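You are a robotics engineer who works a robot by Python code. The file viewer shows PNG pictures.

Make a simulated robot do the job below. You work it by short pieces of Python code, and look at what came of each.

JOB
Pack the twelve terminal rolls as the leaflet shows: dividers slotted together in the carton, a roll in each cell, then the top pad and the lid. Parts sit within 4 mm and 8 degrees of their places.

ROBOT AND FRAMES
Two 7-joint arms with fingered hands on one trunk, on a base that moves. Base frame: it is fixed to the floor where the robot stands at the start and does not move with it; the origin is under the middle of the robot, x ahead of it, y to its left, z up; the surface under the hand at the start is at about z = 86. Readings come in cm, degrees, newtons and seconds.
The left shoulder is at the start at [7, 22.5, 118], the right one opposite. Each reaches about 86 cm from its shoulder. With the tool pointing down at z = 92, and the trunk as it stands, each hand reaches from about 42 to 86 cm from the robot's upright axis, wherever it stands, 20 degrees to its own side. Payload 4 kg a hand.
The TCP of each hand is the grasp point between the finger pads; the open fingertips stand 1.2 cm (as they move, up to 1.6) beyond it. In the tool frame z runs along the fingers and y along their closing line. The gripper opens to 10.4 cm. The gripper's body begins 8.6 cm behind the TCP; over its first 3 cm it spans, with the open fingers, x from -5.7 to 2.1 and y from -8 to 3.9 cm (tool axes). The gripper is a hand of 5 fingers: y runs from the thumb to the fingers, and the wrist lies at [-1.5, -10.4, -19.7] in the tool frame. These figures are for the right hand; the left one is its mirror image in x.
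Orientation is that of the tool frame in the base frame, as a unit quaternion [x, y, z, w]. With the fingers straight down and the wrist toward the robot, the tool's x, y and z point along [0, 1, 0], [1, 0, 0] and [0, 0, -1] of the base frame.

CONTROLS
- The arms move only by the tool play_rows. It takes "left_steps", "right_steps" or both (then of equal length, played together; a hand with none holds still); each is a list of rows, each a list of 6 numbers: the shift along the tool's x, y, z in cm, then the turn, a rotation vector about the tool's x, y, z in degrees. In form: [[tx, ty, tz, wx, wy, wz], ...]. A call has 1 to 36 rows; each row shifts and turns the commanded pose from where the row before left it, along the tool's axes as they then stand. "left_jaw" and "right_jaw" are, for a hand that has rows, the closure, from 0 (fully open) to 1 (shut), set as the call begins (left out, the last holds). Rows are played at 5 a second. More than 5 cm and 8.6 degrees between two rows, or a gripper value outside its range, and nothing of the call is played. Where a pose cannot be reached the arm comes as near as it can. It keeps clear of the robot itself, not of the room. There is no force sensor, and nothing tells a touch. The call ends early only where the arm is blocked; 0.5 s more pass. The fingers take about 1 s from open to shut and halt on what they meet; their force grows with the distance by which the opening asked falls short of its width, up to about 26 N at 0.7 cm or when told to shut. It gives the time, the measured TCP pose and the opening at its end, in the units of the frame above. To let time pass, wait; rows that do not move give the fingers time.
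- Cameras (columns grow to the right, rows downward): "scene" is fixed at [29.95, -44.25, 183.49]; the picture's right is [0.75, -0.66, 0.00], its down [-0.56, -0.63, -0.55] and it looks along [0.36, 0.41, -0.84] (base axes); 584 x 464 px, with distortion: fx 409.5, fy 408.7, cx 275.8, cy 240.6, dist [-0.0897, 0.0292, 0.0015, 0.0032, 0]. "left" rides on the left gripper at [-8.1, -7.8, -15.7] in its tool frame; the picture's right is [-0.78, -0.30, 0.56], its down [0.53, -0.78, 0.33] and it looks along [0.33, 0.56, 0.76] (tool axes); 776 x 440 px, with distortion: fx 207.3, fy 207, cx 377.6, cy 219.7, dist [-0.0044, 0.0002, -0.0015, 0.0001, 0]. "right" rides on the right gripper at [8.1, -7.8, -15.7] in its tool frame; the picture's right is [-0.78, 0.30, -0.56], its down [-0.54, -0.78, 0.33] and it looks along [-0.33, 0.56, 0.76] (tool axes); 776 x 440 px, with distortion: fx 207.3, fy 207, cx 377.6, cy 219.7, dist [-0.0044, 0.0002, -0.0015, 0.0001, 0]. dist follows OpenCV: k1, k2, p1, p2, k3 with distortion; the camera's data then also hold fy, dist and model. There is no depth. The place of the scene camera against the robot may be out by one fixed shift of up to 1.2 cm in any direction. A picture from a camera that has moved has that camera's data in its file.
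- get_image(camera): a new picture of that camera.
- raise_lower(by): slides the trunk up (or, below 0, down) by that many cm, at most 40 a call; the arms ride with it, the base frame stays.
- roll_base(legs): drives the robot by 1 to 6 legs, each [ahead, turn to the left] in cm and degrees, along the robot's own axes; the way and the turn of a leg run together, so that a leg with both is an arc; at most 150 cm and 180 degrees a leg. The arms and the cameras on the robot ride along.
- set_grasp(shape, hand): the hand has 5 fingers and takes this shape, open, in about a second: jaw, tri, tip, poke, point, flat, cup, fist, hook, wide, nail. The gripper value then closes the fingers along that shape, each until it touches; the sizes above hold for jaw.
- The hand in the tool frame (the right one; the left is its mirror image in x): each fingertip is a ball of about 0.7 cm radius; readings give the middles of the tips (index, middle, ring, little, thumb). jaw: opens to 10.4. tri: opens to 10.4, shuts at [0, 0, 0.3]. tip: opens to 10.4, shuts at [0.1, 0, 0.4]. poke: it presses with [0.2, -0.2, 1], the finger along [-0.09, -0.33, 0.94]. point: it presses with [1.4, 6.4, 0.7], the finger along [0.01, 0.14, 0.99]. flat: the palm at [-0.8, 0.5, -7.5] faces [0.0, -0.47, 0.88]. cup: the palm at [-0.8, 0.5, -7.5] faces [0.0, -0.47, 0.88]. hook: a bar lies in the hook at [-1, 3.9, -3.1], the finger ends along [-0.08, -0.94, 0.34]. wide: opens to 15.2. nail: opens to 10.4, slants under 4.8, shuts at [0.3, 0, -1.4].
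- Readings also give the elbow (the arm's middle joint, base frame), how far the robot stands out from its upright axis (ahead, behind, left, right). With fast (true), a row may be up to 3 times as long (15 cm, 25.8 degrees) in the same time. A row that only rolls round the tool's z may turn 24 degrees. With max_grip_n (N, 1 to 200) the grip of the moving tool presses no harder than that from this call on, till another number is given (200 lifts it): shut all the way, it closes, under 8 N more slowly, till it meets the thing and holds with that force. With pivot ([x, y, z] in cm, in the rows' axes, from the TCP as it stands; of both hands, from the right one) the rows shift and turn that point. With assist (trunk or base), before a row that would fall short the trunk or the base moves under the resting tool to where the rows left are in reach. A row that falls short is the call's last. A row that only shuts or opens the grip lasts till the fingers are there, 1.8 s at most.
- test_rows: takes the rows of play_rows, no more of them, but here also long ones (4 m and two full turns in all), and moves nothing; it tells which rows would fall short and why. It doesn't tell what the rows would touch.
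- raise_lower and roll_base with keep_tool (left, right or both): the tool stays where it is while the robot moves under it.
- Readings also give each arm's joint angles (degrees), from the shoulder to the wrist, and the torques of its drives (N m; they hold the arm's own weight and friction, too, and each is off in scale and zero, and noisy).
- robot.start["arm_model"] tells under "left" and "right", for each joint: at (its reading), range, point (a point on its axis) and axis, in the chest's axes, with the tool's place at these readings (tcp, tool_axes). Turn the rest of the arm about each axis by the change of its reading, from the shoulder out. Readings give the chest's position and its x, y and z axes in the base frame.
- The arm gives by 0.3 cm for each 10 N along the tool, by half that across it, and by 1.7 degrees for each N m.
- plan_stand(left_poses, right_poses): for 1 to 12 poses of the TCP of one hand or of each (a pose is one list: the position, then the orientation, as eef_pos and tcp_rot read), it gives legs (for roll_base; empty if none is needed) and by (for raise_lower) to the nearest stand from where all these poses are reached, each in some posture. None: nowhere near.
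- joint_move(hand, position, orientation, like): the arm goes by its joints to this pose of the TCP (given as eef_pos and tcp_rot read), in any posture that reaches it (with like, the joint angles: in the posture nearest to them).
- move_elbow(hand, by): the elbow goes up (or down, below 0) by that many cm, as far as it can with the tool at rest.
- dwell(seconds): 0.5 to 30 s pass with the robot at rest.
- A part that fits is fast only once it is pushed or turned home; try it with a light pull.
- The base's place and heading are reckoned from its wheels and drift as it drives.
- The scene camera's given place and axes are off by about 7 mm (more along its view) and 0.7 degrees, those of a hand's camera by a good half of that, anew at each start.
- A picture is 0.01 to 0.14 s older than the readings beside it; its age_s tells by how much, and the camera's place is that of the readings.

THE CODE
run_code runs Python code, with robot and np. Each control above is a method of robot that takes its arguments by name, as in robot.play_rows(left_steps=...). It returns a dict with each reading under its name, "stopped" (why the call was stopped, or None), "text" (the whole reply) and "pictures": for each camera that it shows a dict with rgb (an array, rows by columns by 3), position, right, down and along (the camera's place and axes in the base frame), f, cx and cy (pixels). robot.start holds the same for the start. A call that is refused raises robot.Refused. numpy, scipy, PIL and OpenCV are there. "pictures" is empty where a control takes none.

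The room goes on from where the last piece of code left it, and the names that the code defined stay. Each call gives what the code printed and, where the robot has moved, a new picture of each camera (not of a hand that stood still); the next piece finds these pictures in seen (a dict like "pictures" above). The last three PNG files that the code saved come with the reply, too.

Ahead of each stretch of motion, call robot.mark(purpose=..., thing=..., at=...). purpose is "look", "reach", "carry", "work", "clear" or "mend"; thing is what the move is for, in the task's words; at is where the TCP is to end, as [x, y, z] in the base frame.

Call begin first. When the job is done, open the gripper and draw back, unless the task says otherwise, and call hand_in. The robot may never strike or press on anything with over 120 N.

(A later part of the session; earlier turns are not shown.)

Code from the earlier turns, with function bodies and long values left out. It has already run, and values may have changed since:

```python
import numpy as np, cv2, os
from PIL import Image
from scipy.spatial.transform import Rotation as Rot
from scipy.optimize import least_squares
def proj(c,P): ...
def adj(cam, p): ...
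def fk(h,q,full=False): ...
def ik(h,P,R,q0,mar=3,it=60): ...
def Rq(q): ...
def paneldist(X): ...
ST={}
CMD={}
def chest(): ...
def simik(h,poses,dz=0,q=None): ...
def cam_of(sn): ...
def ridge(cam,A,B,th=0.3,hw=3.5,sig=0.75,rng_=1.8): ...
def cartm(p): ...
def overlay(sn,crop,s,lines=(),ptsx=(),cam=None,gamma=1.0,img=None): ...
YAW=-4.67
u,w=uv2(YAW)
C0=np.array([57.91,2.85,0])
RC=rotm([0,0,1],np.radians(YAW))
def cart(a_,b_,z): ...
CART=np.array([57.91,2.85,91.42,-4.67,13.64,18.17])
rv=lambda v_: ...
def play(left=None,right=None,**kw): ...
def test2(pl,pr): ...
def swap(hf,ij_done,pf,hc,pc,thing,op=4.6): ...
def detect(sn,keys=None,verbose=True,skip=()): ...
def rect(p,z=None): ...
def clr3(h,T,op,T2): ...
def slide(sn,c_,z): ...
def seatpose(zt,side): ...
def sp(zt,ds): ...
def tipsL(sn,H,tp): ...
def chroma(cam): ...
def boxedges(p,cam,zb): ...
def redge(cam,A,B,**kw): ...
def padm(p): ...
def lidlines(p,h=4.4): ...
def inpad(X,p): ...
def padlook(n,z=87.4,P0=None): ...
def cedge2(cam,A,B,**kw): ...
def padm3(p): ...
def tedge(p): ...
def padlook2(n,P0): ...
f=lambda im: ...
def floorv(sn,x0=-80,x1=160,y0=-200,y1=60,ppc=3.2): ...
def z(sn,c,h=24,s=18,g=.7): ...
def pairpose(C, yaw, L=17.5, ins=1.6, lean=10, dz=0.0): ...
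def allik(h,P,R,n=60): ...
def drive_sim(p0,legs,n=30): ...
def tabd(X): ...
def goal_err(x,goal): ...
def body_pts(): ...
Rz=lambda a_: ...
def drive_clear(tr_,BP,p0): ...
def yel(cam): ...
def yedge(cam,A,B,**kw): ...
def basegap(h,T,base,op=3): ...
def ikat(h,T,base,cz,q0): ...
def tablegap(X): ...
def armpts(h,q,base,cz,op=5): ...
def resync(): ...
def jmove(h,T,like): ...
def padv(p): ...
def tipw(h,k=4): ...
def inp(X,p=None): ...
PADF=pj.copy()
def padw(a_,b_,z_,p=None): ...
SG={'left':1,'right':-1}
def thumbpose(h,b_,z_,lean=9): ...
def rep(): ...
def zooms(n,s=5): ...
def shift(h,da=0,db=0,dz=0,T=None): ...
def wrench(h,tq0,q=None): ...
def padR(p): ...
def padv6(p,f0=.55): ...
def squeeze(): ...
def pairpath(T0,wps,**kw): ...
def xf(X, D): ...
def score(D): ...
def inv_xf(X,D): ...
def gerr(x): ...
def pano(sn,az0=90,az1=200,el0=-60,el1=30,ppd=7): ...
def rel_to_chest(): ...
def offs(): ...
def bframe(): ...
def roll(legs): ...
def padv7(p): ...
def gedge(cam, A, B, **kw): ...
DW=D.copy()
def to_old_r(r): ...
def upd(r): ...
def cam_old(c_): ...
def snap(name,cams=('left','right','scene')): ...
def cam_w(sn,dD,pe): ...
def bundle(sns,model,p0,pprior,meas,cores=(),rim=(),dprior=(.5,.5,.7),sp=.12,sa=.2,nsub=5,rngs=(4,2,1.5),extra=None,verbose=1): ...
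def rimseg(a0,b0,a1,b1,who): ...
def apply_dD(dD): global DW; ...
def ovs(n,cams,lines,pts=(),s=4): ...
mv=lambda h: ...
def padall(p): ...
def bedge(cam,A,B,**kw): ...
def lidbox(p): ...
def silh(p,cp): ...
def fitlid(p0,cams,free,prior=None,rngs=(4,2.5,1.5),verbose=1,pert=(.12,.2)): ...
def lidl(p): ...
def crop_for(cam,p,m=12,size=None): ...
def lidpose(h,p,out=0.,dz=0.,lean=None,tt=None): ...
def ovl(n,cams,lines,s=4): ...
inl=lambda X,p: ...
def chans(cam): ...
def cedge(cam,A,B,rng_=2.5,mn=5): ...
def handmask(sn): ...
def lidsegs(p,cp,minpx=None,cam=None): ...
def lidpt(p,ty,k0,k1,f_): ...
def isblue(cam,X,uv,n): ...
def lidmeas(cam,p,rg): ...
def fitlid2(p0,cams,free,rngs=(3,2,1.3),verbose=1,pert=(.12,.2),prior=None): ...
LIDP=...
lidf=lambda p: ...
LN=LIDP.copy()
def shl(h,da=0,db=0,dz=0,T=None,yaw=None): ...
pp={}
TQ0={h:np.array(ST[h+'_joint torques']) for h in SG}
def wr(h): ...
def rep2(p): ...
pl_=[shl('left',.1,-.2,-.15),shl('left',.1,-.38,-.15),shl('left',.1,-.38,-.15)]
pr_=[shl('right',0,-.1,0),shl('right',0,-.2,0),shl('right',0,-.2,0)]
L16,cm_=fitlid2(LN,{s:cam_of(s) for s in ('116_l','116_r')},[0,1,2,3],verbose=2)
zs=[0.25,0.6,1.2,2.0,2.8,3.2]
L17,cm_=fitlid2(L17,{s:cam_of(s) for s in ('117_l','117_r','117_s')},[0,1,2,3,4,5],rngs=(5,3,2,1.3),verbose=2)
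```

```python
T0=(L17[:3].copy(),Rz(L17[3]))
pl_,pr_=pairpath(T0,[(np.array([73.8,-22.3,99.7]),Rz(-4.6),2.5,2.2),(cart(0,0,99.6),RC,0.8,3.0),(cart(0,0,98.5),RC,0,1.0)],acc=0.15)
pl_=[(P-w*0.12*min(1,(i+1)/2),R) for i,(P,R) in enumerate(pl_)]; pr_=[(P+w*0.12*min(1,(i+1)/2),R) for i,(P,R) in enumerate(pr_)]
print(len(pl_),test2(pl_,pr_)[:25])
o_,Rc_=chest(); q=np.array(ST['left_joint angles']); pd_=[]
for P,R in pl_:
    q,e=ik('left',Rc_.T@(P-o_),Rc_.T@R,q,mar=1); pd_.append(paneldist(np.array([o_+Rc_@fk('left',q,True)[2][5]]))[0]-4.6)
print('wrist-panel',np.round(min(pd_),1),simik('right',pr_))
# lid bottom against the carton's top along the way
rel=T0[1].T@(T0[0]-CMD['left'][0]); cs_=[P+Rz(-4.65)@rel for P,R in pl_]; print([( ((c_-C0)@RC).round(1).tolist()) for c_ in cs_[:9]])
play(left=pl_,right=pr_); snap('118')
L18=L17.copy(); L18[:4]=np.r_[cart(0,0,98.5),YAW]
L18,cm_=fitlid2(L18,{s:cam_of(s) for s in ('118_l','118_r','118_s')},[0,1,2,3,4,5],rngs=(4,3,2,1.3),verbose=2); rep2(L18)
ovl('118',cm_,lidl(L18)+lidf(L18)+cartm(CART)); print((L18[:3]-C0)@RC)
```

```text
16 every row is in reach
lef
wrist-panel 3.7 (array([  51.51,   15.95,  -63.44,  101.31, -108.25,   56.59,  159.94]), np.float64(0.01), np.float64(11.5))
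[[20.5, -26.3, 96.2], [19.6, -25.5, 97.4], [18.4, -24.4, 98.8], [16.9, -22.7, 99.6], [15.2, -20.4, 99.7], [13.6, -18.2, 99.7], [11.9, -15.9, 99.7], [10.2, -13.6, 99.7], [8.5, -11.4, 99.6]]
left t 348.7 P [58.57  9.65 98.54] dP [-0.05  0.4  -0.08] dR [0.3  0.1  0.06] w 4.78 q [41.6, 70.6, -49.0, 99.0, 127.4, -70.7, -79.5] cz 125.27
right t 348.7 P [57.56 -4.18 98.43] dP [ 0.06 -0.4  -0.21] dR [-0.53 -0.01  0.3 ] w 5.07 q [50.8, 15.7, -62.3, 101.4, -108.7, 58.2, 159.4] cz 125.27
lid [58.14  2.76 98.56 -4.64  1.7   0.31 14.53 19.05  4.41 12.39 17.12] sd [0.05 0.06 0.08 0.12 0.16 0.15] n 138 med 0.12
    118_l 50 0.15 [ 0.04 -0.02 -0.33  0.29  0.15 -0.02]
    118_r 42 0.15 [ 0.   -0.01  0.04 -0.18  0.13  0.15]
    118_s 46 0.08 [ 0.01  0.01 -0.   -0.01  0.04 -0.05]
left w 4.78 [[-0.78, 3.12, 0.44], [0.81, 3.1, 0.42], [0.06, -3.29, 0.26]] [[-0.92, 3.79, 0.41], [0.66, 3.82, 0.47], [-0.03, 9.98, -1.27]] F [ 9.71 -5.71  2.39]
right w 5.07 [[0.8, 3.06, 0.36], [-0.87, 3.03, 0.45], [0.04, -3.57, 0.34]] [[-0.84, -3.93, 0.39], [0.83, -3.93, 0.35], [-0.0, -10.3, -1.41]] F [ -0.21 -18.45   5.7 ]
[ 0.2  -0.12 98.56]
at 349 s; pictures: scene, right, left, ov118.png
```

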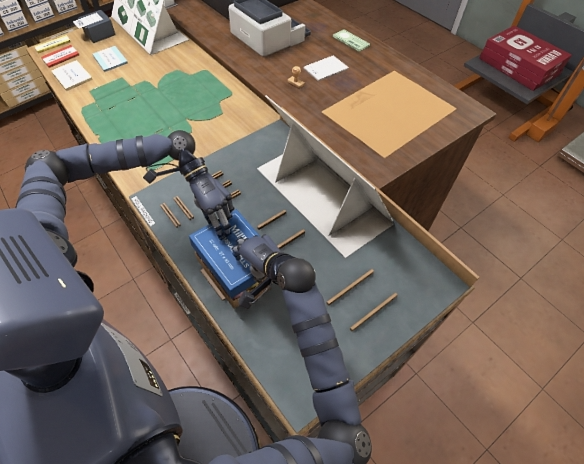

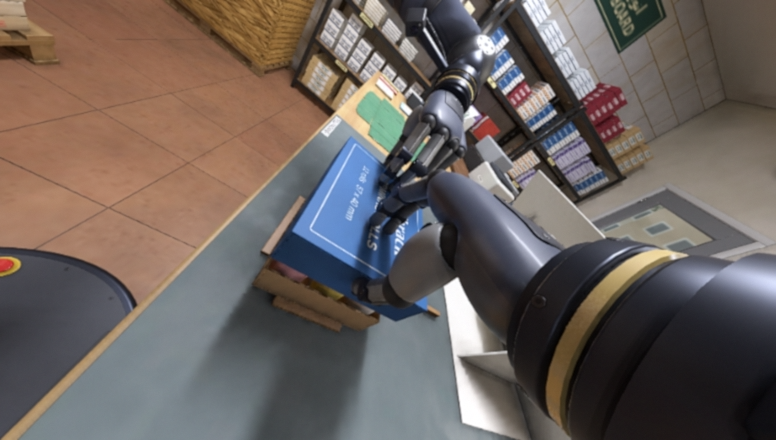

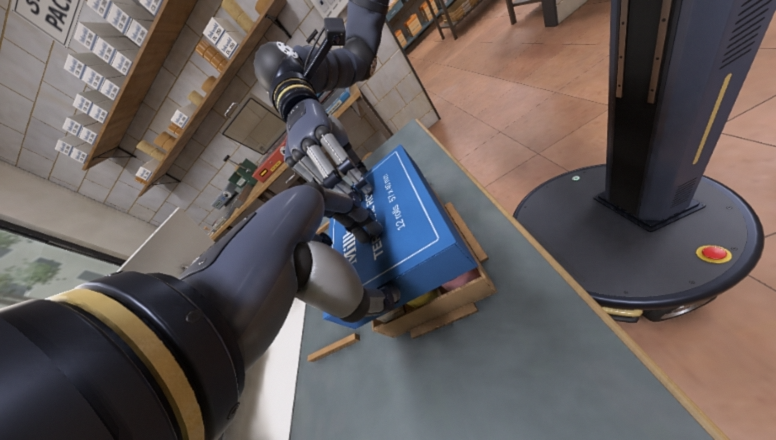

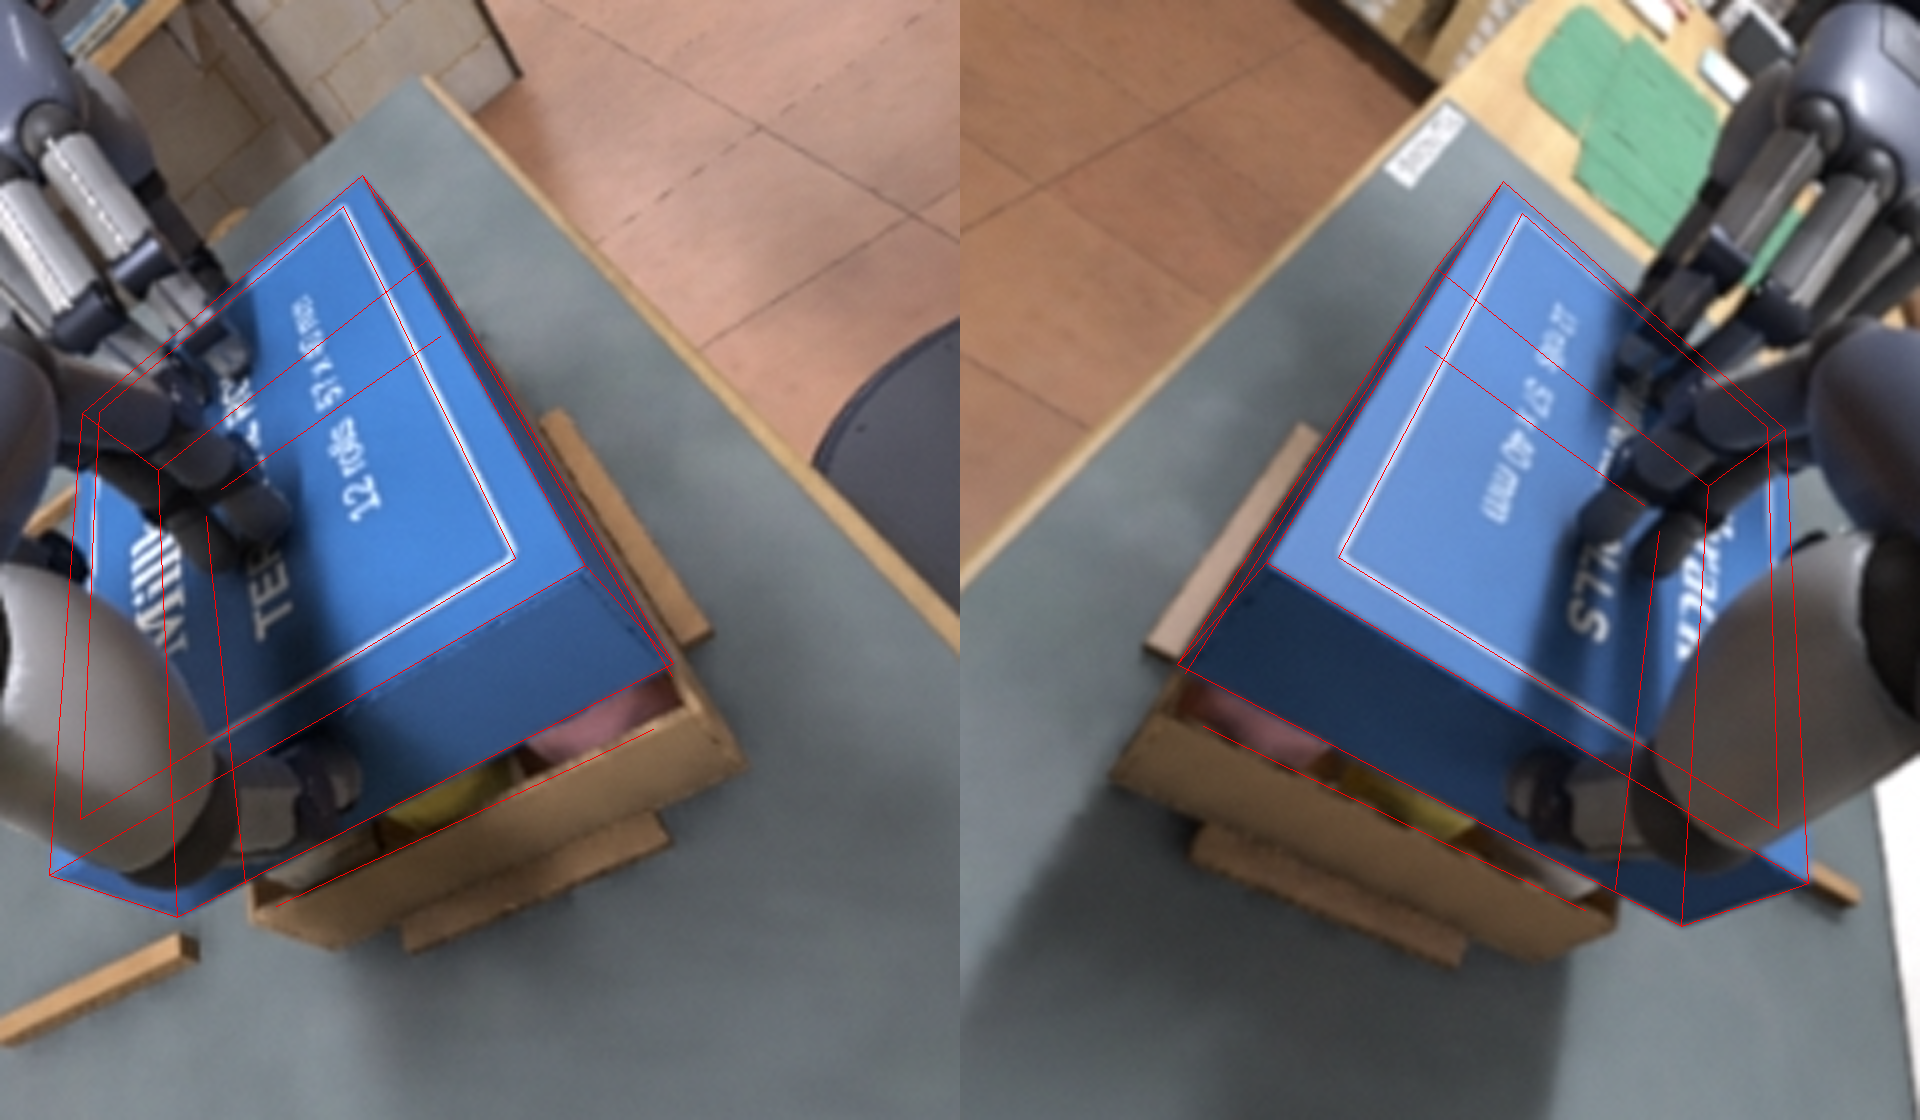

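```python
def lidpt(p,ty,k0,k1,f_):
    R=padR(p); fz=p[11:14] if len(p)>11 else np.zeros(3)
    g_=(lambda k:np.array([k[0]*p[6]/2,k[1]*p[7]/2,-p[8]*(k[2]<0)])) if ty=='e' else (lambda k:np.array([k[0]*p[9]/2,k[1]*p[10]/2,0])+fz)
    return np.array(p[:3])+R@(g_(k0)*(1-f_)+g_(k1)*f_)
def occl(cam,X,lp):
    # is X hidden by the lid box?
    R=padR(lp); c_=np.array(lp[:3])-R[:,2]*lp[8]/2; o=R.T@(cam['position']-c_); d_=R.T@(X-cam['position']); hf=np.array(lp[6:9])/2+0.28
    t0=(-hf-o)/d_; t1=(hf-o)/d_; return np.minimum(t0,t1).max()<min(np.maximum(t0,t1).min(),1)
def cartsegs(who):
    # (kind, corner a, corner b, from, to) in signs of the carton's box
    s_={'l':1,'r':-1}.get(who)
    if who=='s': return [('e',(1,-1,-1),(-1,-1,-1),.05,.2),('e',(1,-1,-1),(-1,-1,-1),.8,.95),('e',(-1,1,-1),(-1,-1,-1),.03,.2),('e',(-1,1,-1),(-1,-1,-1),.8,.97)]
    return [('e',(1,s_,1),(1,s_,-1),.1,.9),('e',(1,s_,-1),(-1,s_,-1),.03,.17),('e',(1,s_,-1),(-1,s_,-1),.83,.97),('e',(-1,1,-1),(-1,-1,-1),*((.02,.18) if s_>0 else (.82,.98))),('r',(1,s_,1),(-1,s_,1),.06,.94),('r',(-1,1,1),(-1,-1,1),*((.03,.3) if s_>0 else (.7,.97)))]
def cartpt(c_,ty,k0,k1,f_):
    # c_: x,y,zrim,yaw,W,L,H,wall
    o=c_[7] if ty=='r' else 0; g_=lambda k:np.array([k[0]*(c_[4]-o)/2,k[1]*(c_[5]-o)/2,-c_[6]*(k[2]<0)])
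    return np.array(c_[:3])+Rz(c_[3])@(g_(k0)*(1-f_)+g_(k1)*f_)
def cartmeas(cam,who,c_,lp,rg):
    ms=[]
    for ty,k0,k1,fa,fb in cartsegs(who):
        n_=8 if ty=='r' and k0[0]!=k1[0] else 3 if k0[2]!=k1[2] or ty=='r' else 2
        for k in range(n_):
            f0,f1=fa+(fb-fa)*k/n_,fa+(fb-fa)*(k+1)/n_; A,B=cartpt(c_,ty,k0,k1,f0),cartpt(c_,ty,k0,k1,f1)
            if lp is not None and (occl(cam,A,lp) or occl(cam,B,lp)): continue
            m=cedge(cam,A,B,rng_=rg) if ty=='e' else ridge(cam,A,B,rng_=rg)
            if m is not None: ms.append((ty,k0,k1,(f0+f1)/2,m[1],m[2]))
    return ms
def joint(sns,lp0,c0,lfree,cfree,rngs=(2.5,1.8,1.3),pert=(.15,.25),lprior=None,cprior=None,verbose=1,uselid=True,frame=True):
    cams={s:cam_of(s) for s in sns}; lp=np.array(lp0,float); c_=np.array(c0,float); a1=len(lfree); a2=a1+len(cfree); x=np.r_[lp[lfree],c_[cfree],np.zeros(6*len(sns))]; x0=x.copy()
    def un(x):
        l=lp.copy(); l[lfree]=x[:a1]; c2=c_.copy(); c2[cfree]=x[a1:a2]
        return l,c2,{s:adj(cams[s],x[a2+6*i:a2+6*i+6]*(0.1 if s[-1]=='s' else 1)) for i,s in enumerate(sns)}
    for rg in rngs:
        l,c2,C=un(x); ml={s:[m for m in lidmeas(C[s],l,rg) if frame or m[0]=='e'] if uselid else [] for s in sns}; mc={s:cartmeas(C[s],s[-1],c2,l if uselid else None,rg) for s in sns}
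        def rr(cam,ms,fn,p): return ((proj(cam,[fn(p,*m[:4]) for m in ms])-[m[4] for m in ms])*[m[5] for m in ms]).sum(1) if ms else np.zeros(0)
        def res(x):
            l,c2,C=un(x)
            return np.r_[np.concatenate([np.r_[rr(C[s],ml[s],lidpt,l),rr(C[s],mc[s],cartpt,c2)] for s in sns])/.2,(x[:a1]-x0[:a1])/(5 if lprior is None else np.array(lprior)),(x[a1:a2]-x0[a1:a2])/(5 if cprior is None else np.array(cprior)),(x[a2:].reshape(-1,6)/np.repeat(pert,3)).ravel()]
        sol=least_squares(res,x,loss='cauchy',f_scale=1.5); x=sol.x
    l,c2,C=un(x); sd=np.sqrt(np.diag(np.linalg.pinv(sol.jac.T@sol.jac)))
    bot=Rz(c2[3]).T@(l[:3]-padR(l)[:,2]*l[8]-c2[:3])
    if verbose: print('lid',l,'sd',sd[:a1],'\ncarton',c2,'sd',sd[a1:a2],'\n  lid bottom centre in carton',bot,'yaw',round(l[3]-c2[3],2),'pitch,roll',l[4:6])
    if verbose>1:
        for i,s in enumerate(sns):
            print('  ',s,x[a2+6*i:a2+6*i+6])
            for ms,fn,p in ((ml[s],lidpt,l),(mc[s],cartpt,c2)):
                e_=rr(C[s],ms,fn,p); d_={}
                for m,v in zip(ms,e_): d_.setdefault(m[0]+''.join('+' if t>0 else '-' for t in m[1])+'/'+''.join('+' if t>0 else '-' for t in m[2]),[]).append(v)
                print('      ',' '.join(f'{k}:{np.median(v):.1f}({len(v)})' for k,v in d_.items()))
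    return l,c2,C,bot
CB=np.array([C0[0],C0[1],91.42,YAW,13.94,18.47,4.3,0.3]); LX=np.r_[L18,0,0,0]
l_,c_,C_,bot=joint(['118_l','118_r','118_s'],LX,CB,[0,1,2,3,4,5],[4,5,6],verbose=2)
l_,c_,C_,bot=joint(['118_l','118_r','118_s'],LX,CB,[0,1,2,3,4,5,6,7,8,9,10,11,12,13],[4,5,6],lprior=[1,1,1,3,3,3,.05,.05,.1,.2,.2,.1,.1,.1],verbose=2)
```

```text
lid [58.21  2.8  98.54 -4.78  1.59  0.46 14.53 19.05  4.41 12.39 17.12  0.    0.    0.  ] sd [0.04 0.02 0.08 0.07 0.13 0.13] 
carton [57.95  2.89 91.42 -4.75 13.83 18.55  4.05  0.3 ] sd [0.06 0.08 0.06] 
  lid bottom centre in carton [ 0.14 -0.03  2.71] yaw -0.03 pitch,roll [1.59 0.46]
   118_l [-0.02  0.02 -0.34  0.2   0.22  0.28]
       e+++/-++:-0.1(4) e++-/-+-:-0.4(5) e+-+/--+:-0.4(1) e+++/+-+:-0.0(2) e-++/--+:0.1(6) e-+-/---:0.1(7) e+++/++-:0.1(2) e-++/-+-:0.6(2) e--+/---:-0.0(2) f++/+-:0.1(3) f+-/--:0.3(2) f--/-+:0.1(7) f-+/++:-0.4(5)
       e+++/++-:0.1(3) e++-/-+-:-0.1(4) e-+-/---:-0.0(1) r+++/-++:-0.0(3)
   118_r [-0.01  0.06  0.12 -0.07  0.28  0.39]
       e+++/-++:-0.1(3) e+-+/--+:0.1(5) e+--/---:0.0(7) e+++/+-+:-0.3(2) e+-+/+--:-0.1(2) e-++/-+-:0.1(1) e--+/---:0.2(1) f++/+-:-0.0(2) f+-/--:-0.2(4) f--/-+:0.0(7)
       e+-+/+--:0.0(3) e+--/---:-0.0(4) e-+-/---:0.0(1)
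   118_s [ 0.03 -0.03 -0.01  0.27  0.22  0.01]
       e+++/-++:0.1(4) e+-+/--+:-0.0(3) e+--/---:0.0(3) e+++/+-+:0.0(4) e-++/--+:0.1(7) e-+-/---:-1.0(7) e-++/-+-:0.1(1) e--+/---:-1.2(1) f++/+-:-0.0(4) f+-/--:-0.0(3) f--/-+:0.0(7) f-+/++:-0.1(2)
       e+--/---:-0.3(4) e-+-/---:-0.0(4)
lid [58.22  2.81 98.5  -4.79  1.63  0.59 14.53 19.    4.45 12.37 17.09 -0.05 -0.01  0.06] sd [0.05 0.02 0.09 0.07 0.15 0.14 0.03 0.04 0.02 0.03 0.04 0.02 0.01 0.02] 
carton [57.95  2.89 91.42 -4.75 13.84 18.56  4.08  0.3 ] sd [0.06 0.11 0.06] 
  lid bottom centre in carton [ 0.14 -0.01  2.64] yaw -0.04 pitch,roll [1.63 0.59]
   118_l [-0.07 -0.01 -0.34  0.11  0.35  0.3 ]
       e+++/-++:0.0(4) e++-/-+-:-0.1(5) e+-+/--+:-1.3(3) e+++/+-+:0.0(2) e-++/--+:-0.0(7) e-+-/---:0.1(7) e+++/++-:0.1(2) e-++/-+-:0.7(2) e--+/---:0.1(2) f++/+-:0.1(3) f+-/--:0.1(2) f--/-+:-0.0(7) f-+/++:-0.0(5)
       e+++/++-:0.1(3) e++-/-+-:-0.1(4) e-+-/---:-0.0(1) r+++/-++:-0.0(3)
   118_r [-0.03  0.03  0.12 -0.13  0.27  0.32]
       e+++/-++:-0.1(2) e+-+/--+:0.0(5) e+--/---:-0.1(7) e+++/+-+:-0.3(2) e-++/--+:0.0(7) e+-+/+--:0.1(2) e-++/-+-:-0.1(1) e--+/---:-0.1(1) f++/+-:-0.2(2) f+-/--:-0.0(4) f--/-+:0.0(7)
       e+-+/+--:0.0(3) e+--/---:-0.0(4) e-+-/---:0.0(1)
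   118_s [ 0.03 -0.03 -0.    0.22  0.19  0.02]
       e+++/-++:0.1(4) e+-+/--+:-0.0(3) e+--/---:0.0(3) e+++/+-+:-0.0(4) e-++/--+:0.1(7) e-+-/---:-1.0(7) e-++/-+-:0.0(1) e--+/---:-1.2(1) f++/+-:0.0(4) f+-/--:0.0(3) f--/-+:-0.0(7) f-+/++:-0.1(2)
       e+--/---:-0.3(4) e-+-/---:-0.0(4)
at 349 s; pictures: none, as the robot has not moved
```

```python
l_,c_,C_,bot=joint(['118_l','118_r','118_s'],LX,CB,[0,1,2,3,4,5],[6],verbose=1)
Bc=l_[:3]-padR(l_)[:,2]*l_[8]
T0=(Bc,padR(l_)); 
pl_,pr_=pairpath(T0,[(cart(0,0,93.7),RC,0.1,0.5),(cart(0,0,91.42+0.8),RC,0,0.6)],acc=0.15)
print(len(pl_)); play(left=pl_,right=pr_); snap('119')
LX=l_.copy(); LX[:6]=np.r_[cart(0,0,91.42+.8+4.41),YAW,0,0]
l_,c_,C_,bot=joint(['119_l','119_r','119_s'],LX,c_,[0,1,2,3,4,5],[],verbose=2)
def cartl(c_):
    K=[(sa,sb,sz) for sa in(1,-1) for sb in(1,-1) for sz in(1,-1)]
    return [[cartpt(c_,'e',k,k,0),cartpt(c_,'e',*[tuple(-v if i==ax else v for i,v in enumerate(k))]*2,0)] for k in K for ax in range(3) if k[ax]==1]
def zoomfit(n,C_,l_,c_,s=7):
    ims=[]
    for who,sg in (('l',1),('r',-1)):
        cam=C_[n+'_'+who]; row=[]
        for sa in (-1,1):
            uv=proj(cam,cartpt(c_,'e',(sa,sg,1),(sa,sg,1),0))[0].astype(int); cr=(uv[0]-30,uv[1]-30,uv[0]+30,uv[1]+30)
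            ls=[L for L in lidl(l_)+cartl(c_) if sg*((L[0]-C0)@w)>5 and sg*((L[1]-C0)@w)>5 or (((L[0]-C0)@u)<0 and ((L[1]-C0)@u)<0)]
            row+=[overlay(n+'_'+who,cr,s,cam=cam,gamma=.7),overlay(n+'_'+who,cr,s,lines=ls,cam=cam,gamma=.7)]
        ims.append(np.hstack(row))
    Image.fromarray(np.vstack(ims)).save('zf%s.png'%n)
zoomfit('119',C_,l_,c_); rep2(l_)
```

```text
lid [58.16  2.8  98.61 -4.77  1.61  0.46 14.53 19.05  4.41 12.39 17.12  0.    0.    0.  ] sd [0.02 0.02 0.04 0.08 0.13 0.13] 
carton [57.95  2.89 91.42 -4.75 13.94 18.47  4.1   0.3 ] sd [0.05] 
  lid bottom centre in carton [ 0.09 -0.04  2.78] yaw -0.02 pitch,roll [1.61 0.46]
5
left t 350.2 P [58.55  9.84 96.5 ] dP [ 0.13  0.5  -0.08] dR [ 0.26 -0.07 -0.06] w 4.79 q [38.6, 70.7, -49.0, 98.3, 127.6, -68.5, -83.9] cz 125.27
right t 350.2 P [57.43 -4.15 96.6 ] dP [ 0.14 -0.47 -0.1 ] dR [-0.31  0.26 -0.28] w 4.81 q [48.7, 16.1, -63.5, 101.6, -111.7, 56.4, 158.8] cz 125.27
lid [58.04  3.13 96.61 -5.32  0.02 -0.37 14.53 19.05  4.41 12.39 17.12  0.    0.    0.  ] sd [0.02 0.02 0.03 0.09 0.16 0.14] 
carton [57.95  2.89 91.42 -4.75 13.94 18.47  4.1   0.3 ] sd [] 
  lid bottom centre in carton [0.06 0.22 0.79] yaw -0.57 pitch,roll [ 0.02 -0.37]
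   119_l [-0.07 -0.01 -0.28  0.32  0.2   0.27]
       e+++/-++:-0.1(4) e++-/-+-:-0.3(5) e+++/+-+:-0.2(3) e-++/--+:0.1(6) e-+-/---:0.1(7) e+++/++-:0.0(2) e-++/-+-:0.6(2) e--+/---:-0.0(2) f++/+-:0.1(2) f+-/--:0.2(2) f--/-+:0.1(7) f-+/++:-0.4(5)
       e+++/++-:0.4(2) e++-/-+-:-0.0(4)
   119_r [-0.03 -0.14 -0.   -0.23  0.27  0.24]
       e+++/-++:-0.1(4) e+-+/--+:0.1(4) e+--/---:0.3(7) e+++/+-+:-0.1(2) e+-+/+--:-0.2(2) e-++/-+-:0.1(1) f++/+-:-0.1(2) f+-/--:-0.2(5) f--/-+:-0.0(7)
       e+-+/+--:-0.2(3) e+--/---:-0.0(4) e-+-/---:0.1(1)
   119_s [ 0.01 -0.04 -0.    0.31  0.06  0.06]
       e+++/-++:0.0(4) e+-+/--+:-0.1(3) e+--/---:0.5(3) e+++/+-+:-0.1(4) e-++/-+-:0.7(2) e--+/---:-1.3(1) f++/+-:-0.0(4) f+-/--:-0.0(3) f--/-+:-0.0(7) f-+/++:0.1(2)
       e+--/---:0.9(3) e-+-/---:0.1(4)
left w 4.79 [[-0.78, 3.12, 0.44], [0.9, 3.14, 0.39], [0.06, -3.29, 0.26]] [[-0.88, 3.61, 0.39], [0.79, 3.62, 0.49], [-0.05, 9.8, -1.27]] F [12.3  -4.61  0.01]
right w 4.81 [[0.8, 3.06, 0.36], [-0.89, 3.13, 0.3], [0.0, -3.29, 0.32]] [[-0.76, -4.28, 0.45], [0.93, -4.22, 0.57], [0.12, -10.37, -1.31]] F [  0.16 -20.97   6.41]
at 350 s; pictures: scene, right, left, zf119.png
```

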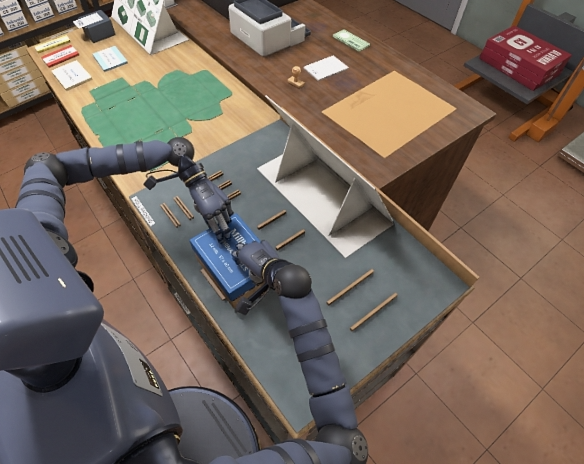

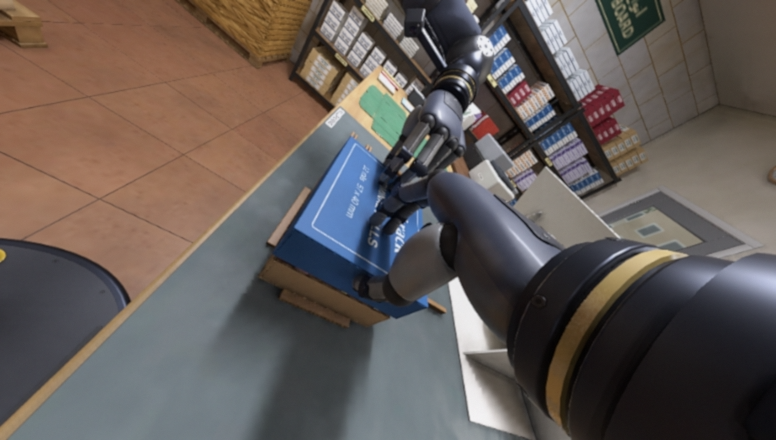

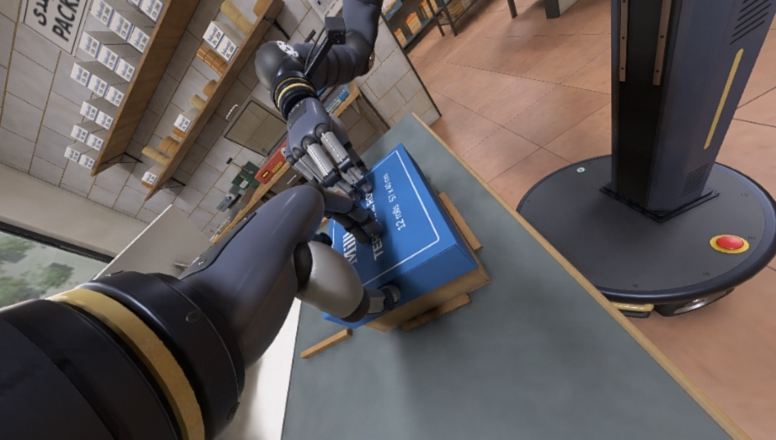

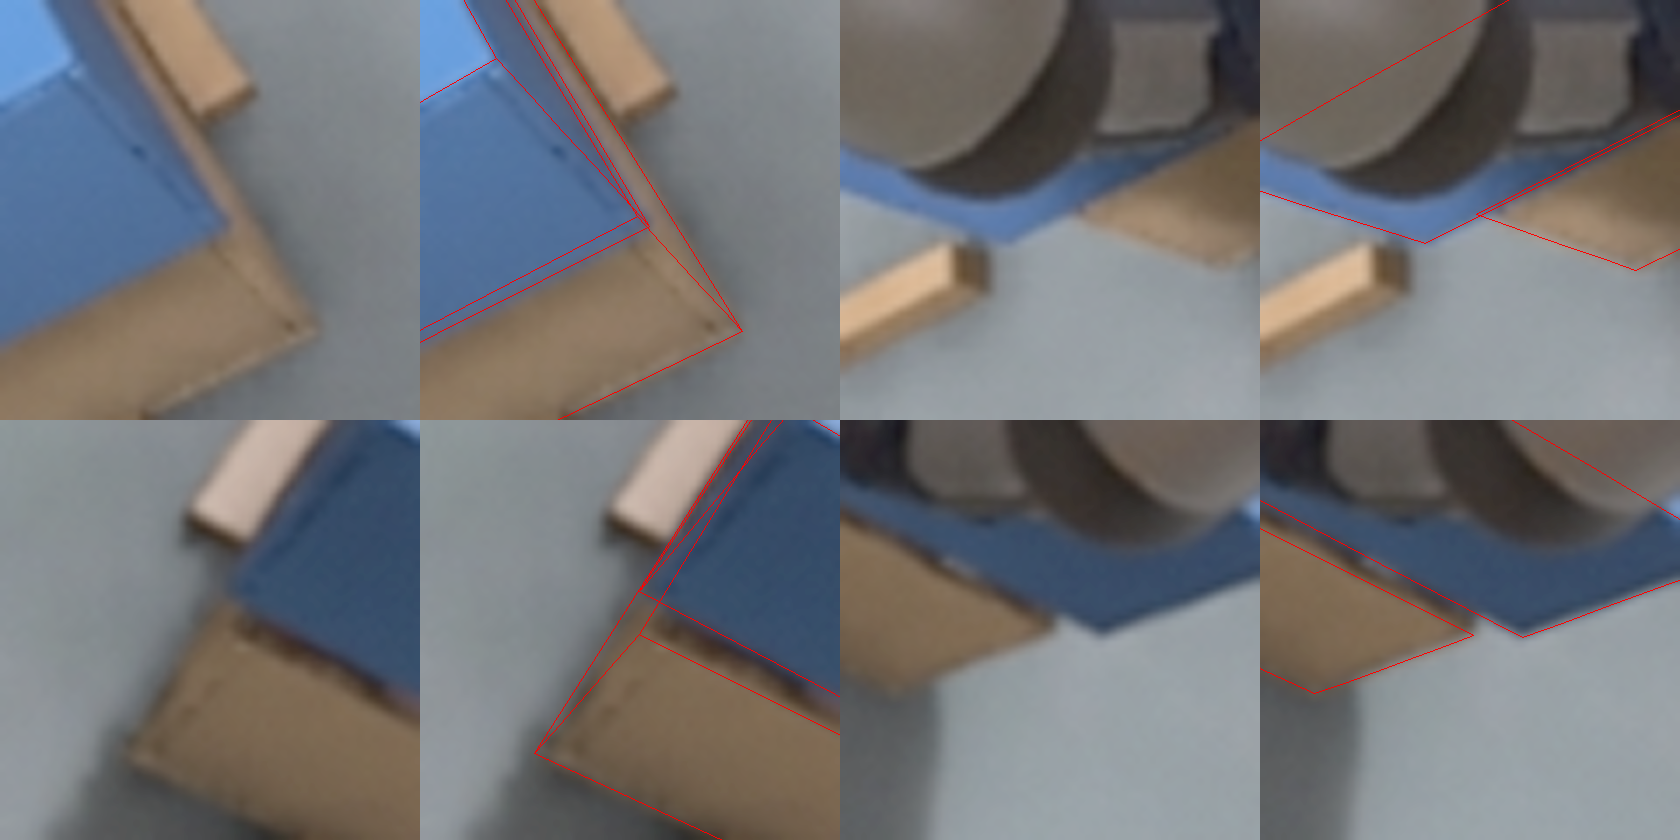

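```python
Bc=l_[:3]-padR(l_)[:,2]*l_[8]; T0=(Bc,padR(l_))
def pairrows(T0,Ts):
    rel={h:(T0[1].T@(CMD[h][0]-T0[0]),T0[1].T@CMD[h][1]) for h in SG}
    return [[(P+R@rel[h][0],R@rel[h][1]) for P,R in Ts] for h in ('left','right')]
T1=(cart(0,0,91.42+0.22),RC)
pl_,pr_=pairrows(T0,[mix(T0,T1,s_) for s_ in (.4,.75,1)])
play(left=pl_,right=pr_); snap('120')
LX=l_.copy(); LX[:6]=np.r_[cart(0,0,91.42+.22+4.41),YAW,0,0]
l_,c_,C_,bot=joint(['120_l','120_r','120_s'],LX,c_,[0,1,2,3,4,5],[],verbose=2)
zoomfit('120',C_,l_,c_)
```

```text
Traceback (most recent call last):
  File "code197", line 6, in <module>
    pl_,pr_=pairrows(T0,[mix(T0,T1,s_) for s_ in (.4,.75,1)])
                         ^^^
NameError: name 'mix' is not defined
at 350 s; pictures: none, as the robot has not moved
```

```python
def tmix(A,B,s_): return A[0]+(B[0]-A[0])*s_,A[1]@Rot.from_rotvec(Rot.from_matrix(A[1].T@B[1]).as_rotvec()*s_).as_matrix()
pl_,pr_=pairrows(T0,[tmix(T0,T1,s_) for s_ in (.4,.75,1)])
play(left=pl_,right=pr_); snap('120')
LX=l_.copy(); LX[:6]=np.r_[cart(0,0,91.42+.22+4.41),YAW,0,0]
l_,c_,C_,bot=joint(['120_l','120_r','120_s'],LX,c_,[0,1,2,3,4,5],[],verbose=2)
zoomfit('120',C_,l_,c_)
```

```text
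left t 351.3 P [58.35  9.77 95.99] dP [ 0.08  0.66 -0.07] dR [ 0.58 -0.15  0.1 ] w 4.71 q [37.8, 70.9, -49.3, 99.2, 126.8, -66.8, -83.5] cz 125.27
right t 351.3 P [57.49 -4.25 96.06] dP [ 0.21 -0.32 -0.03] dR [-0.35  0.22 -0.28] w 4.72 q [48.1, 16.5, -63.5, 101.1, -110.6, 55.6, 156.6] cz 125.27
lid [57.96  2.9  95.94 -4.52  0.72 -0.03 14.53 19.05  4.41 12.39 17.12  0.    0.    0.  ] sd [0.04 0.02 0.03 0.11 0.16 0.14] 
carton [57.95  2.89 91.42 -4.75 13.94 18.47  4.1   0.3 ] sd [] 
  lid bottom centre in carton [-0.05  0.01  0.11] yaw 0.23 pitch,roll [ 0.72 -0.03]
   120_l [-0.05  0.2  -0.33  0.58  0.    0.04]
       e+++/-++:-0.2(4) e++-/-+-:-0.1(5) e+-+/--+:-0.8(5) e+++/+-+:0.1(3) e-++/--+:0.1(7) e-+-/---:-0.1(7) e+++/++-:0.2(2) e-++/-+-:0.5(2) e--+/---:0.1(2) f++/+-:0.3(2) f+-/--:1.0(2) f--/-+:0.0(7) f-+/++:-0.3(5)
       e+++/++-:0.2(2) e++-/-+-:-0.3(4)
   120_r [-0.15  0.03  0.09 -0.2   0.28  0.14]
       e+++/-++:-0.1(3) e+-+/--+:0.1(4) e+--/---:0.1(7) e+++/+-+:-0.1(2) e-++/--+:0.3(7) e+-+/+--:-0.2(2) e-++/-+-:-0.0(1) e--+/---:-0.2(1) f++/+-:0.0(2) f+-/--:-0.2(5) f--/-+:0.1(7) f-+/++:-0.1(1)
       e+-+/+--:0.0(2) e+--/---:-0.0(4)
   120_s [ 0.04 -0.03 -0.02  0.36  0.21  0.03]
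       e+++/-++:0.1(4) e+-+/--+:-0.0(3) e+--/---:0.0(3) e+++/+-+:-0.2(4) e-++/-+-:0.1(1) f++/+-:-0.0(4) f+-/--:-0.0(3) f--/-+:0.0(7) f-+/++:-0.0(2)
       e+--/---:-0.2(4) e-+-/---:0.3(1)
at 351 s; pictures: scene, right, left, zf120.png
```

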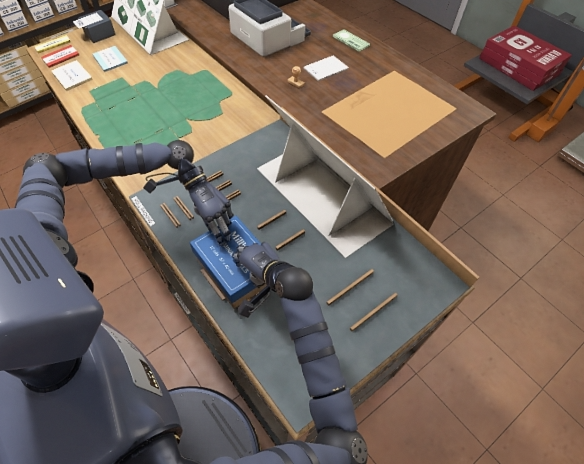

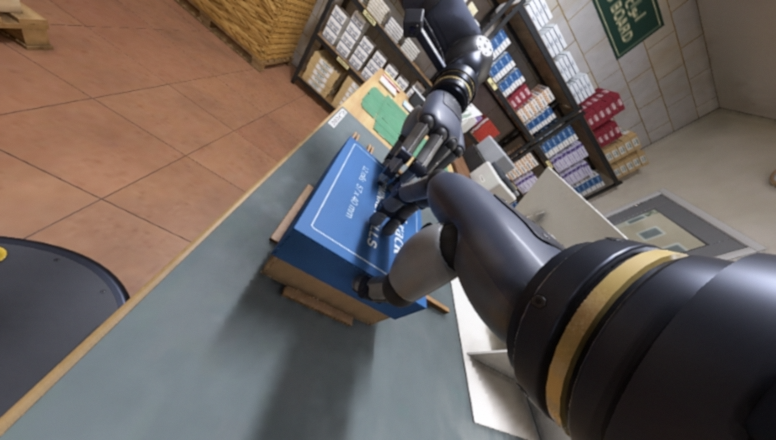

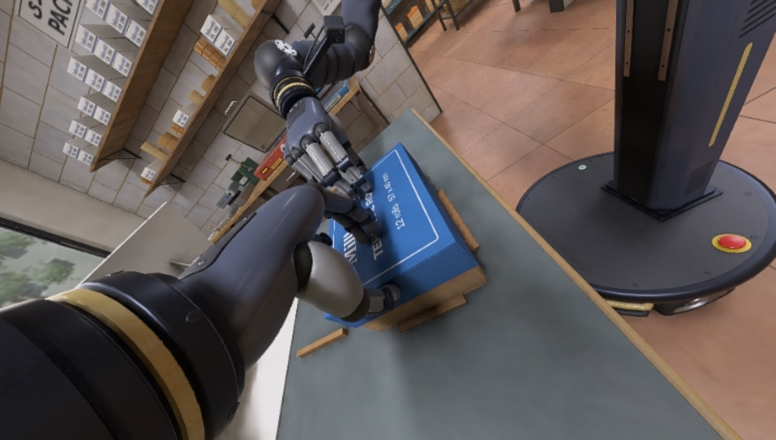

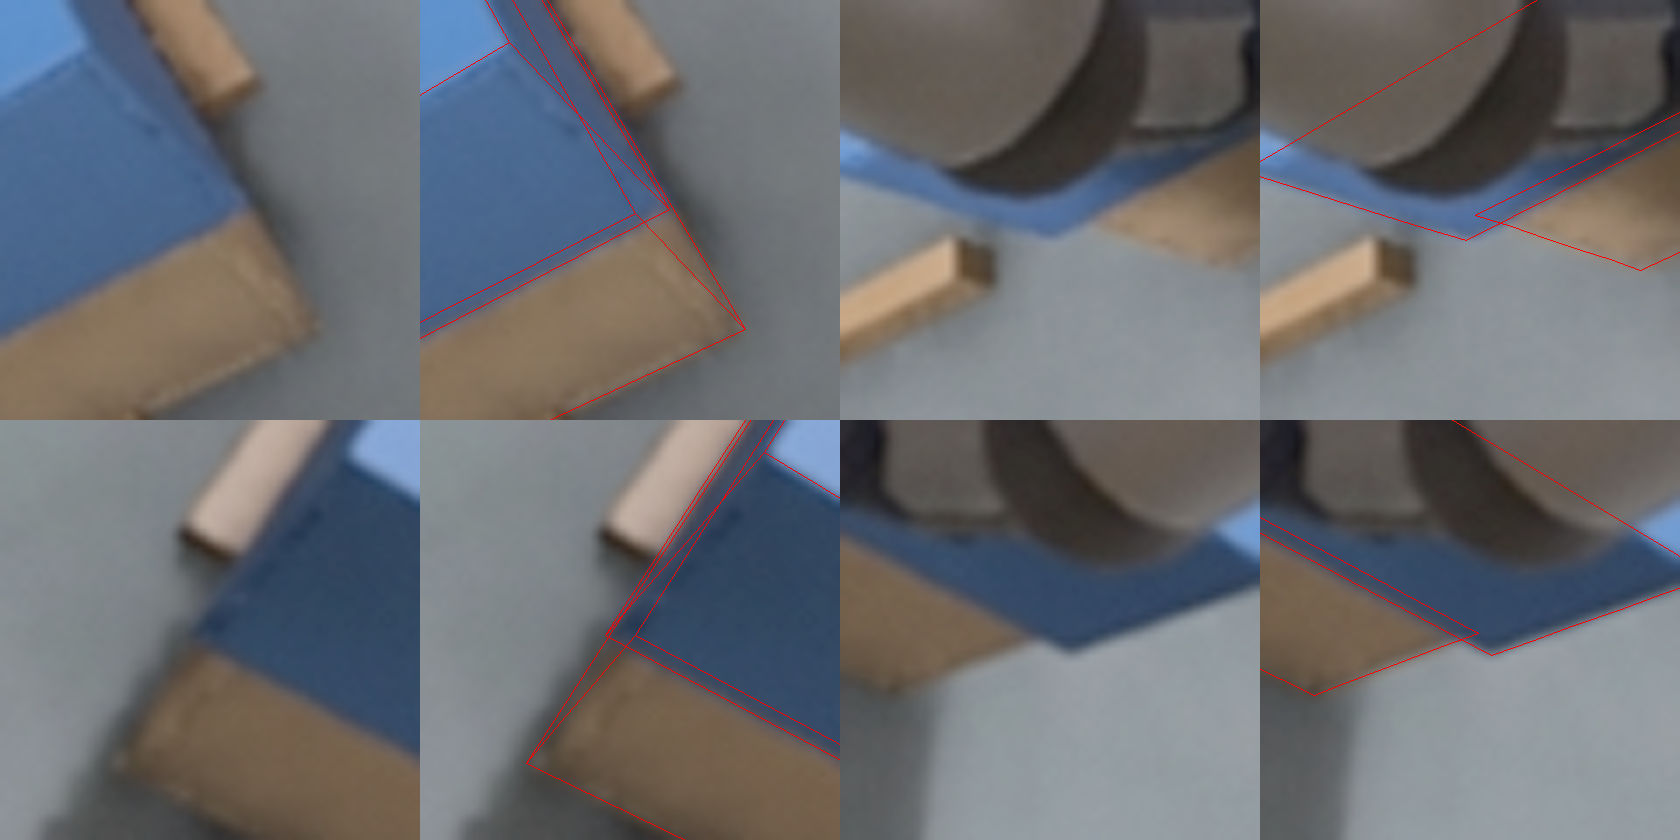

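```python
Bc=l_[:3]-padR(l_)[:,2]*l_[8]; T0=(Bc,padR(l_)); Rt=Rz(YAW+0.05)@rv([0,0.4,0])
Ts=[(cart(0,0,Bc[2]-dz),Rt) for dz in (0.02,0.12,0.26,0.44,0.66,0.9)]
TQ0={h:np.array(ST[h+'_joint torques']) for h in SG}
robot.mark(purpose='work',thing='lid',at=[float(v) for v in xf(cart(0,0,93.7),DW)[0]])
pl_,pr_=pairrows(T0,Ts); play(left=pl_,right=pr_); snap('121')
LX=l_.copy(); LX[2]-=0.7
l_,c_,C_,bot=joint(['121_l','121_r','121_s'],LX,c_,[0,1,2,3,4,5],[],rngs=(4,2.5,1.8,1.3),verbose=1)
zoomfit('121',C_,l_,c_); rep2(l_)
```

```text
left t 352.9 P [58.4   9.69 95.09] dP [ 0.08  0.59 -0.07] dR [ 0.36  0.01 -0.05] w 4.7 q [37.1, 70.1, -49.4, 98.2, 126.6, -66.7, -84.8] cz 125.27
right t 352.9 P [57.44 -4.45 95.11] dP [ 0.16 -0.51 -0.08] dR [-0.35  0.2  -0.15] w 4.8 q [47.2, 16.7, -63.8, 100.7, -111.2, 54.8, 155.8] cz 125.27
lid [58.02  2.82 95.14 -4.64  1.4  -0.17 14.53 19.05  4.41 12.39 17.12  0.    0.    0.  ] sd [0.03 0.01 0.03 0.09 0.15 0.15] 
carton [57.95  2.89 91.42 -4.75 13.94 18.47  4.1   0.3 ] sd [] 
  lid bottom centre in carton [-0.04 -0.08 -0.68] yaw 0.11 pitch,roll [ 1.4  -0.17]
left w 4.7 [[-0.78, 3.12, 0.44], [0.9, 3.14, 0.39], [-0.01, -3.09, 0.29]] [[-0.96, 3.76, 0.39], [0.71, 3.76, 0.54], [-0.12, 9.76, -1.19]] F [-1.14  1.1   0.89]
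right w 4.8 [[0.8, 3.06, 0.36], [-0.91, 3.24, 0.49], [-0.09, -3.16, 0.32]] [[-0.82, -4.26, 0.44], [0.89, -4.05, 0.46], [0.18, -10.23, -1.26]] F [ 1.69  1.3  -2.82]
at 353 s; pictures: scene, right, left, zf121.png
```

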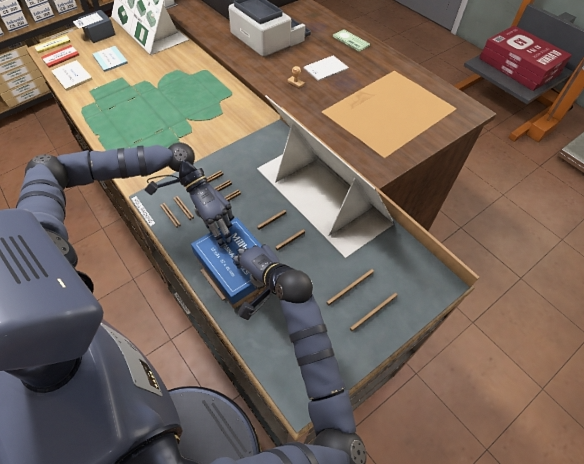

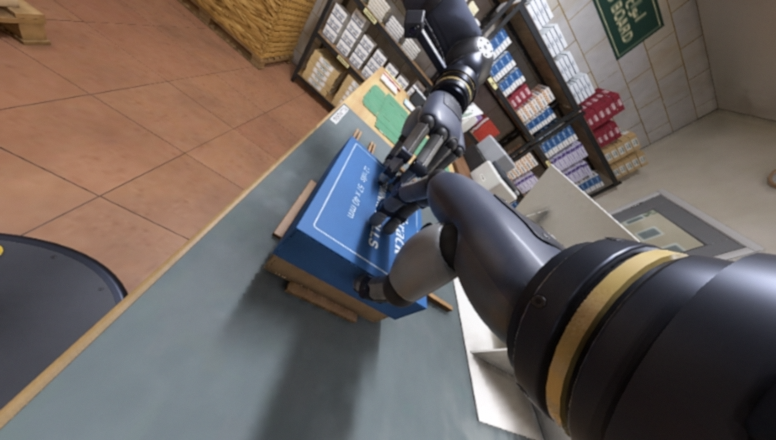

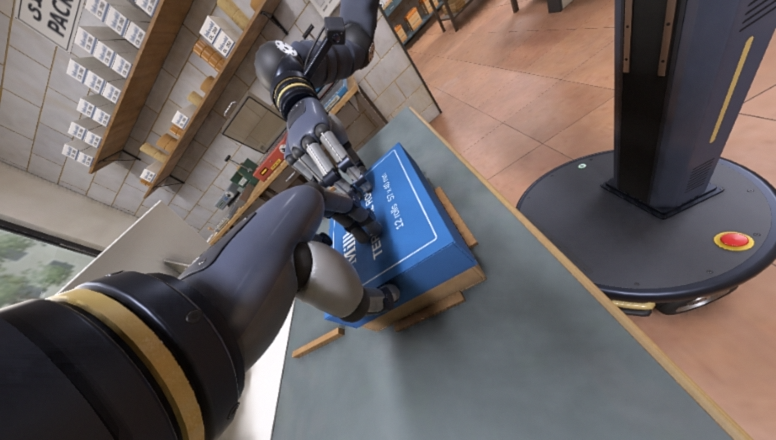

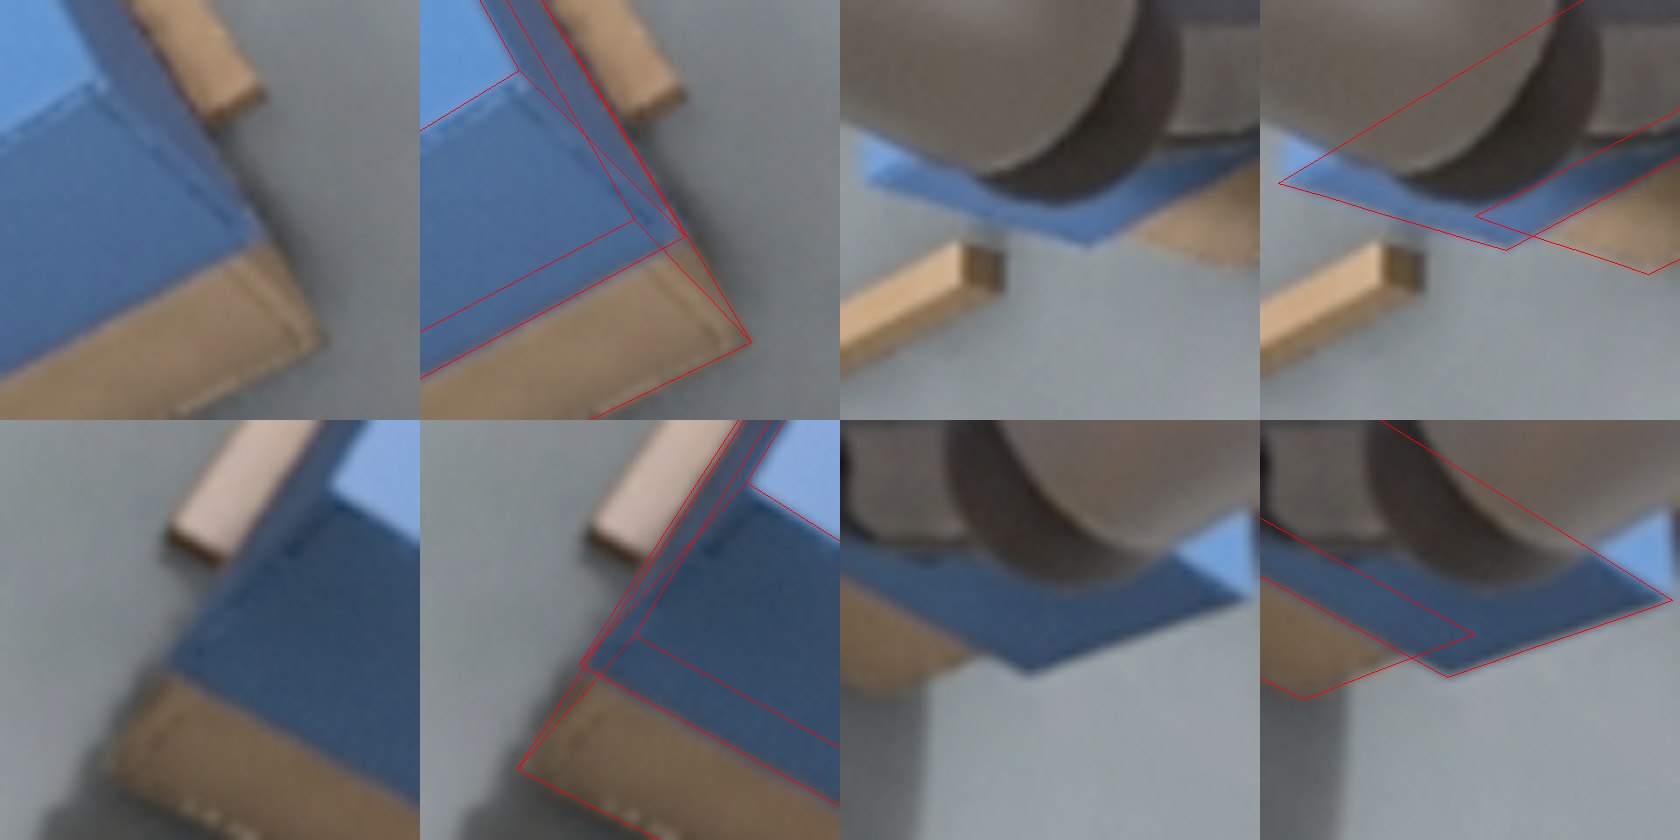

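```python
Bc=l_[:3]-padR(l_)[:,2]*l_[8]; T0=(Bc,padR(l_))
Ts=[(cart(0,0,Bc[2]-dz),Rz(YAW+0.05)@rv([0,pt,0])) for dz,pt in ((0.25,1.1),(0.6,.8),(1.0,.6),(1.35,.5),(1.6,.5),(1.8,.5),(1.95,.5))]
pl_,pr_=pairrows(T0,Ts); play(left=pl_,right=pr_); snap('122')
LX=l_.copy(); LX[2]=93.65; LX[4]=0
l_,c_,C_,bot=joint(['122_l','122_r','122_s'],LX,c_,[0,1,2,3,4,5],[],rngs=(4,2.5,1.8,1.3),verbose=1)
zoomfit('122',C_,l_,c_); rep2(l_)
```

```text
left t 354.6 P [58.33  9.83 93.6 ] dP [0.03 0.66 0.38] dR [ 0.34 -0.22  0.19] w 4.79 q [35.0, 69.8, -49.4, 97.5, 126.2, -65.0, -87.6] cz 125.31
right t 354.6 P [57.12 -4.37 93.63] dP [-0.13 -0.5   0.41] dR [-0.24  0.18 -0.11] w 4.85 q [45.5, 16.7, -64.6, 99.9, -112.7, 52.8, 154.1] cz 125.31
lid [57.85  2.92 93.64 -4.78  0.05 -0.3  14.53 19.05  4.41 12.39 17.12  0.    0.    0.  ] sd [0.05 0.01 0.02 0.08 0.15 0.15] 
carton [57.95  2.89 91.42 -4.75 13.94 18.47  4.1   0.3 ] sd [] 
  lid bottom centre in carton [-0.11 -0.   -2.18] yaw -0.03 pitch,roll [ 0.05 -0.3 ]
left w 4.79 [[-0.78, 3.12, 0.44], [0.86, 3.22, 0.4], [-0.01, -3.09, 0.29]] [[-0.88, 3.8, 0.4], [0.76, 3.73, 0.56], [-0.08, 9.81, -1.15]] F [-0.23  1.36  9.48]
right w 4.85 [[0.8, 3.06, 0.36], [-0.88, 3.05, 0.38], [-0.06, -3.09, 0.31]] [[-0.96, -4.3, 0.47], [0.72, -4.3, 0.53], [0.01, -10.19, -1.25]] F [ 1.51 -1.18  5.62]
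at 355 s; pictures: scene, right, left, zf122.png
```

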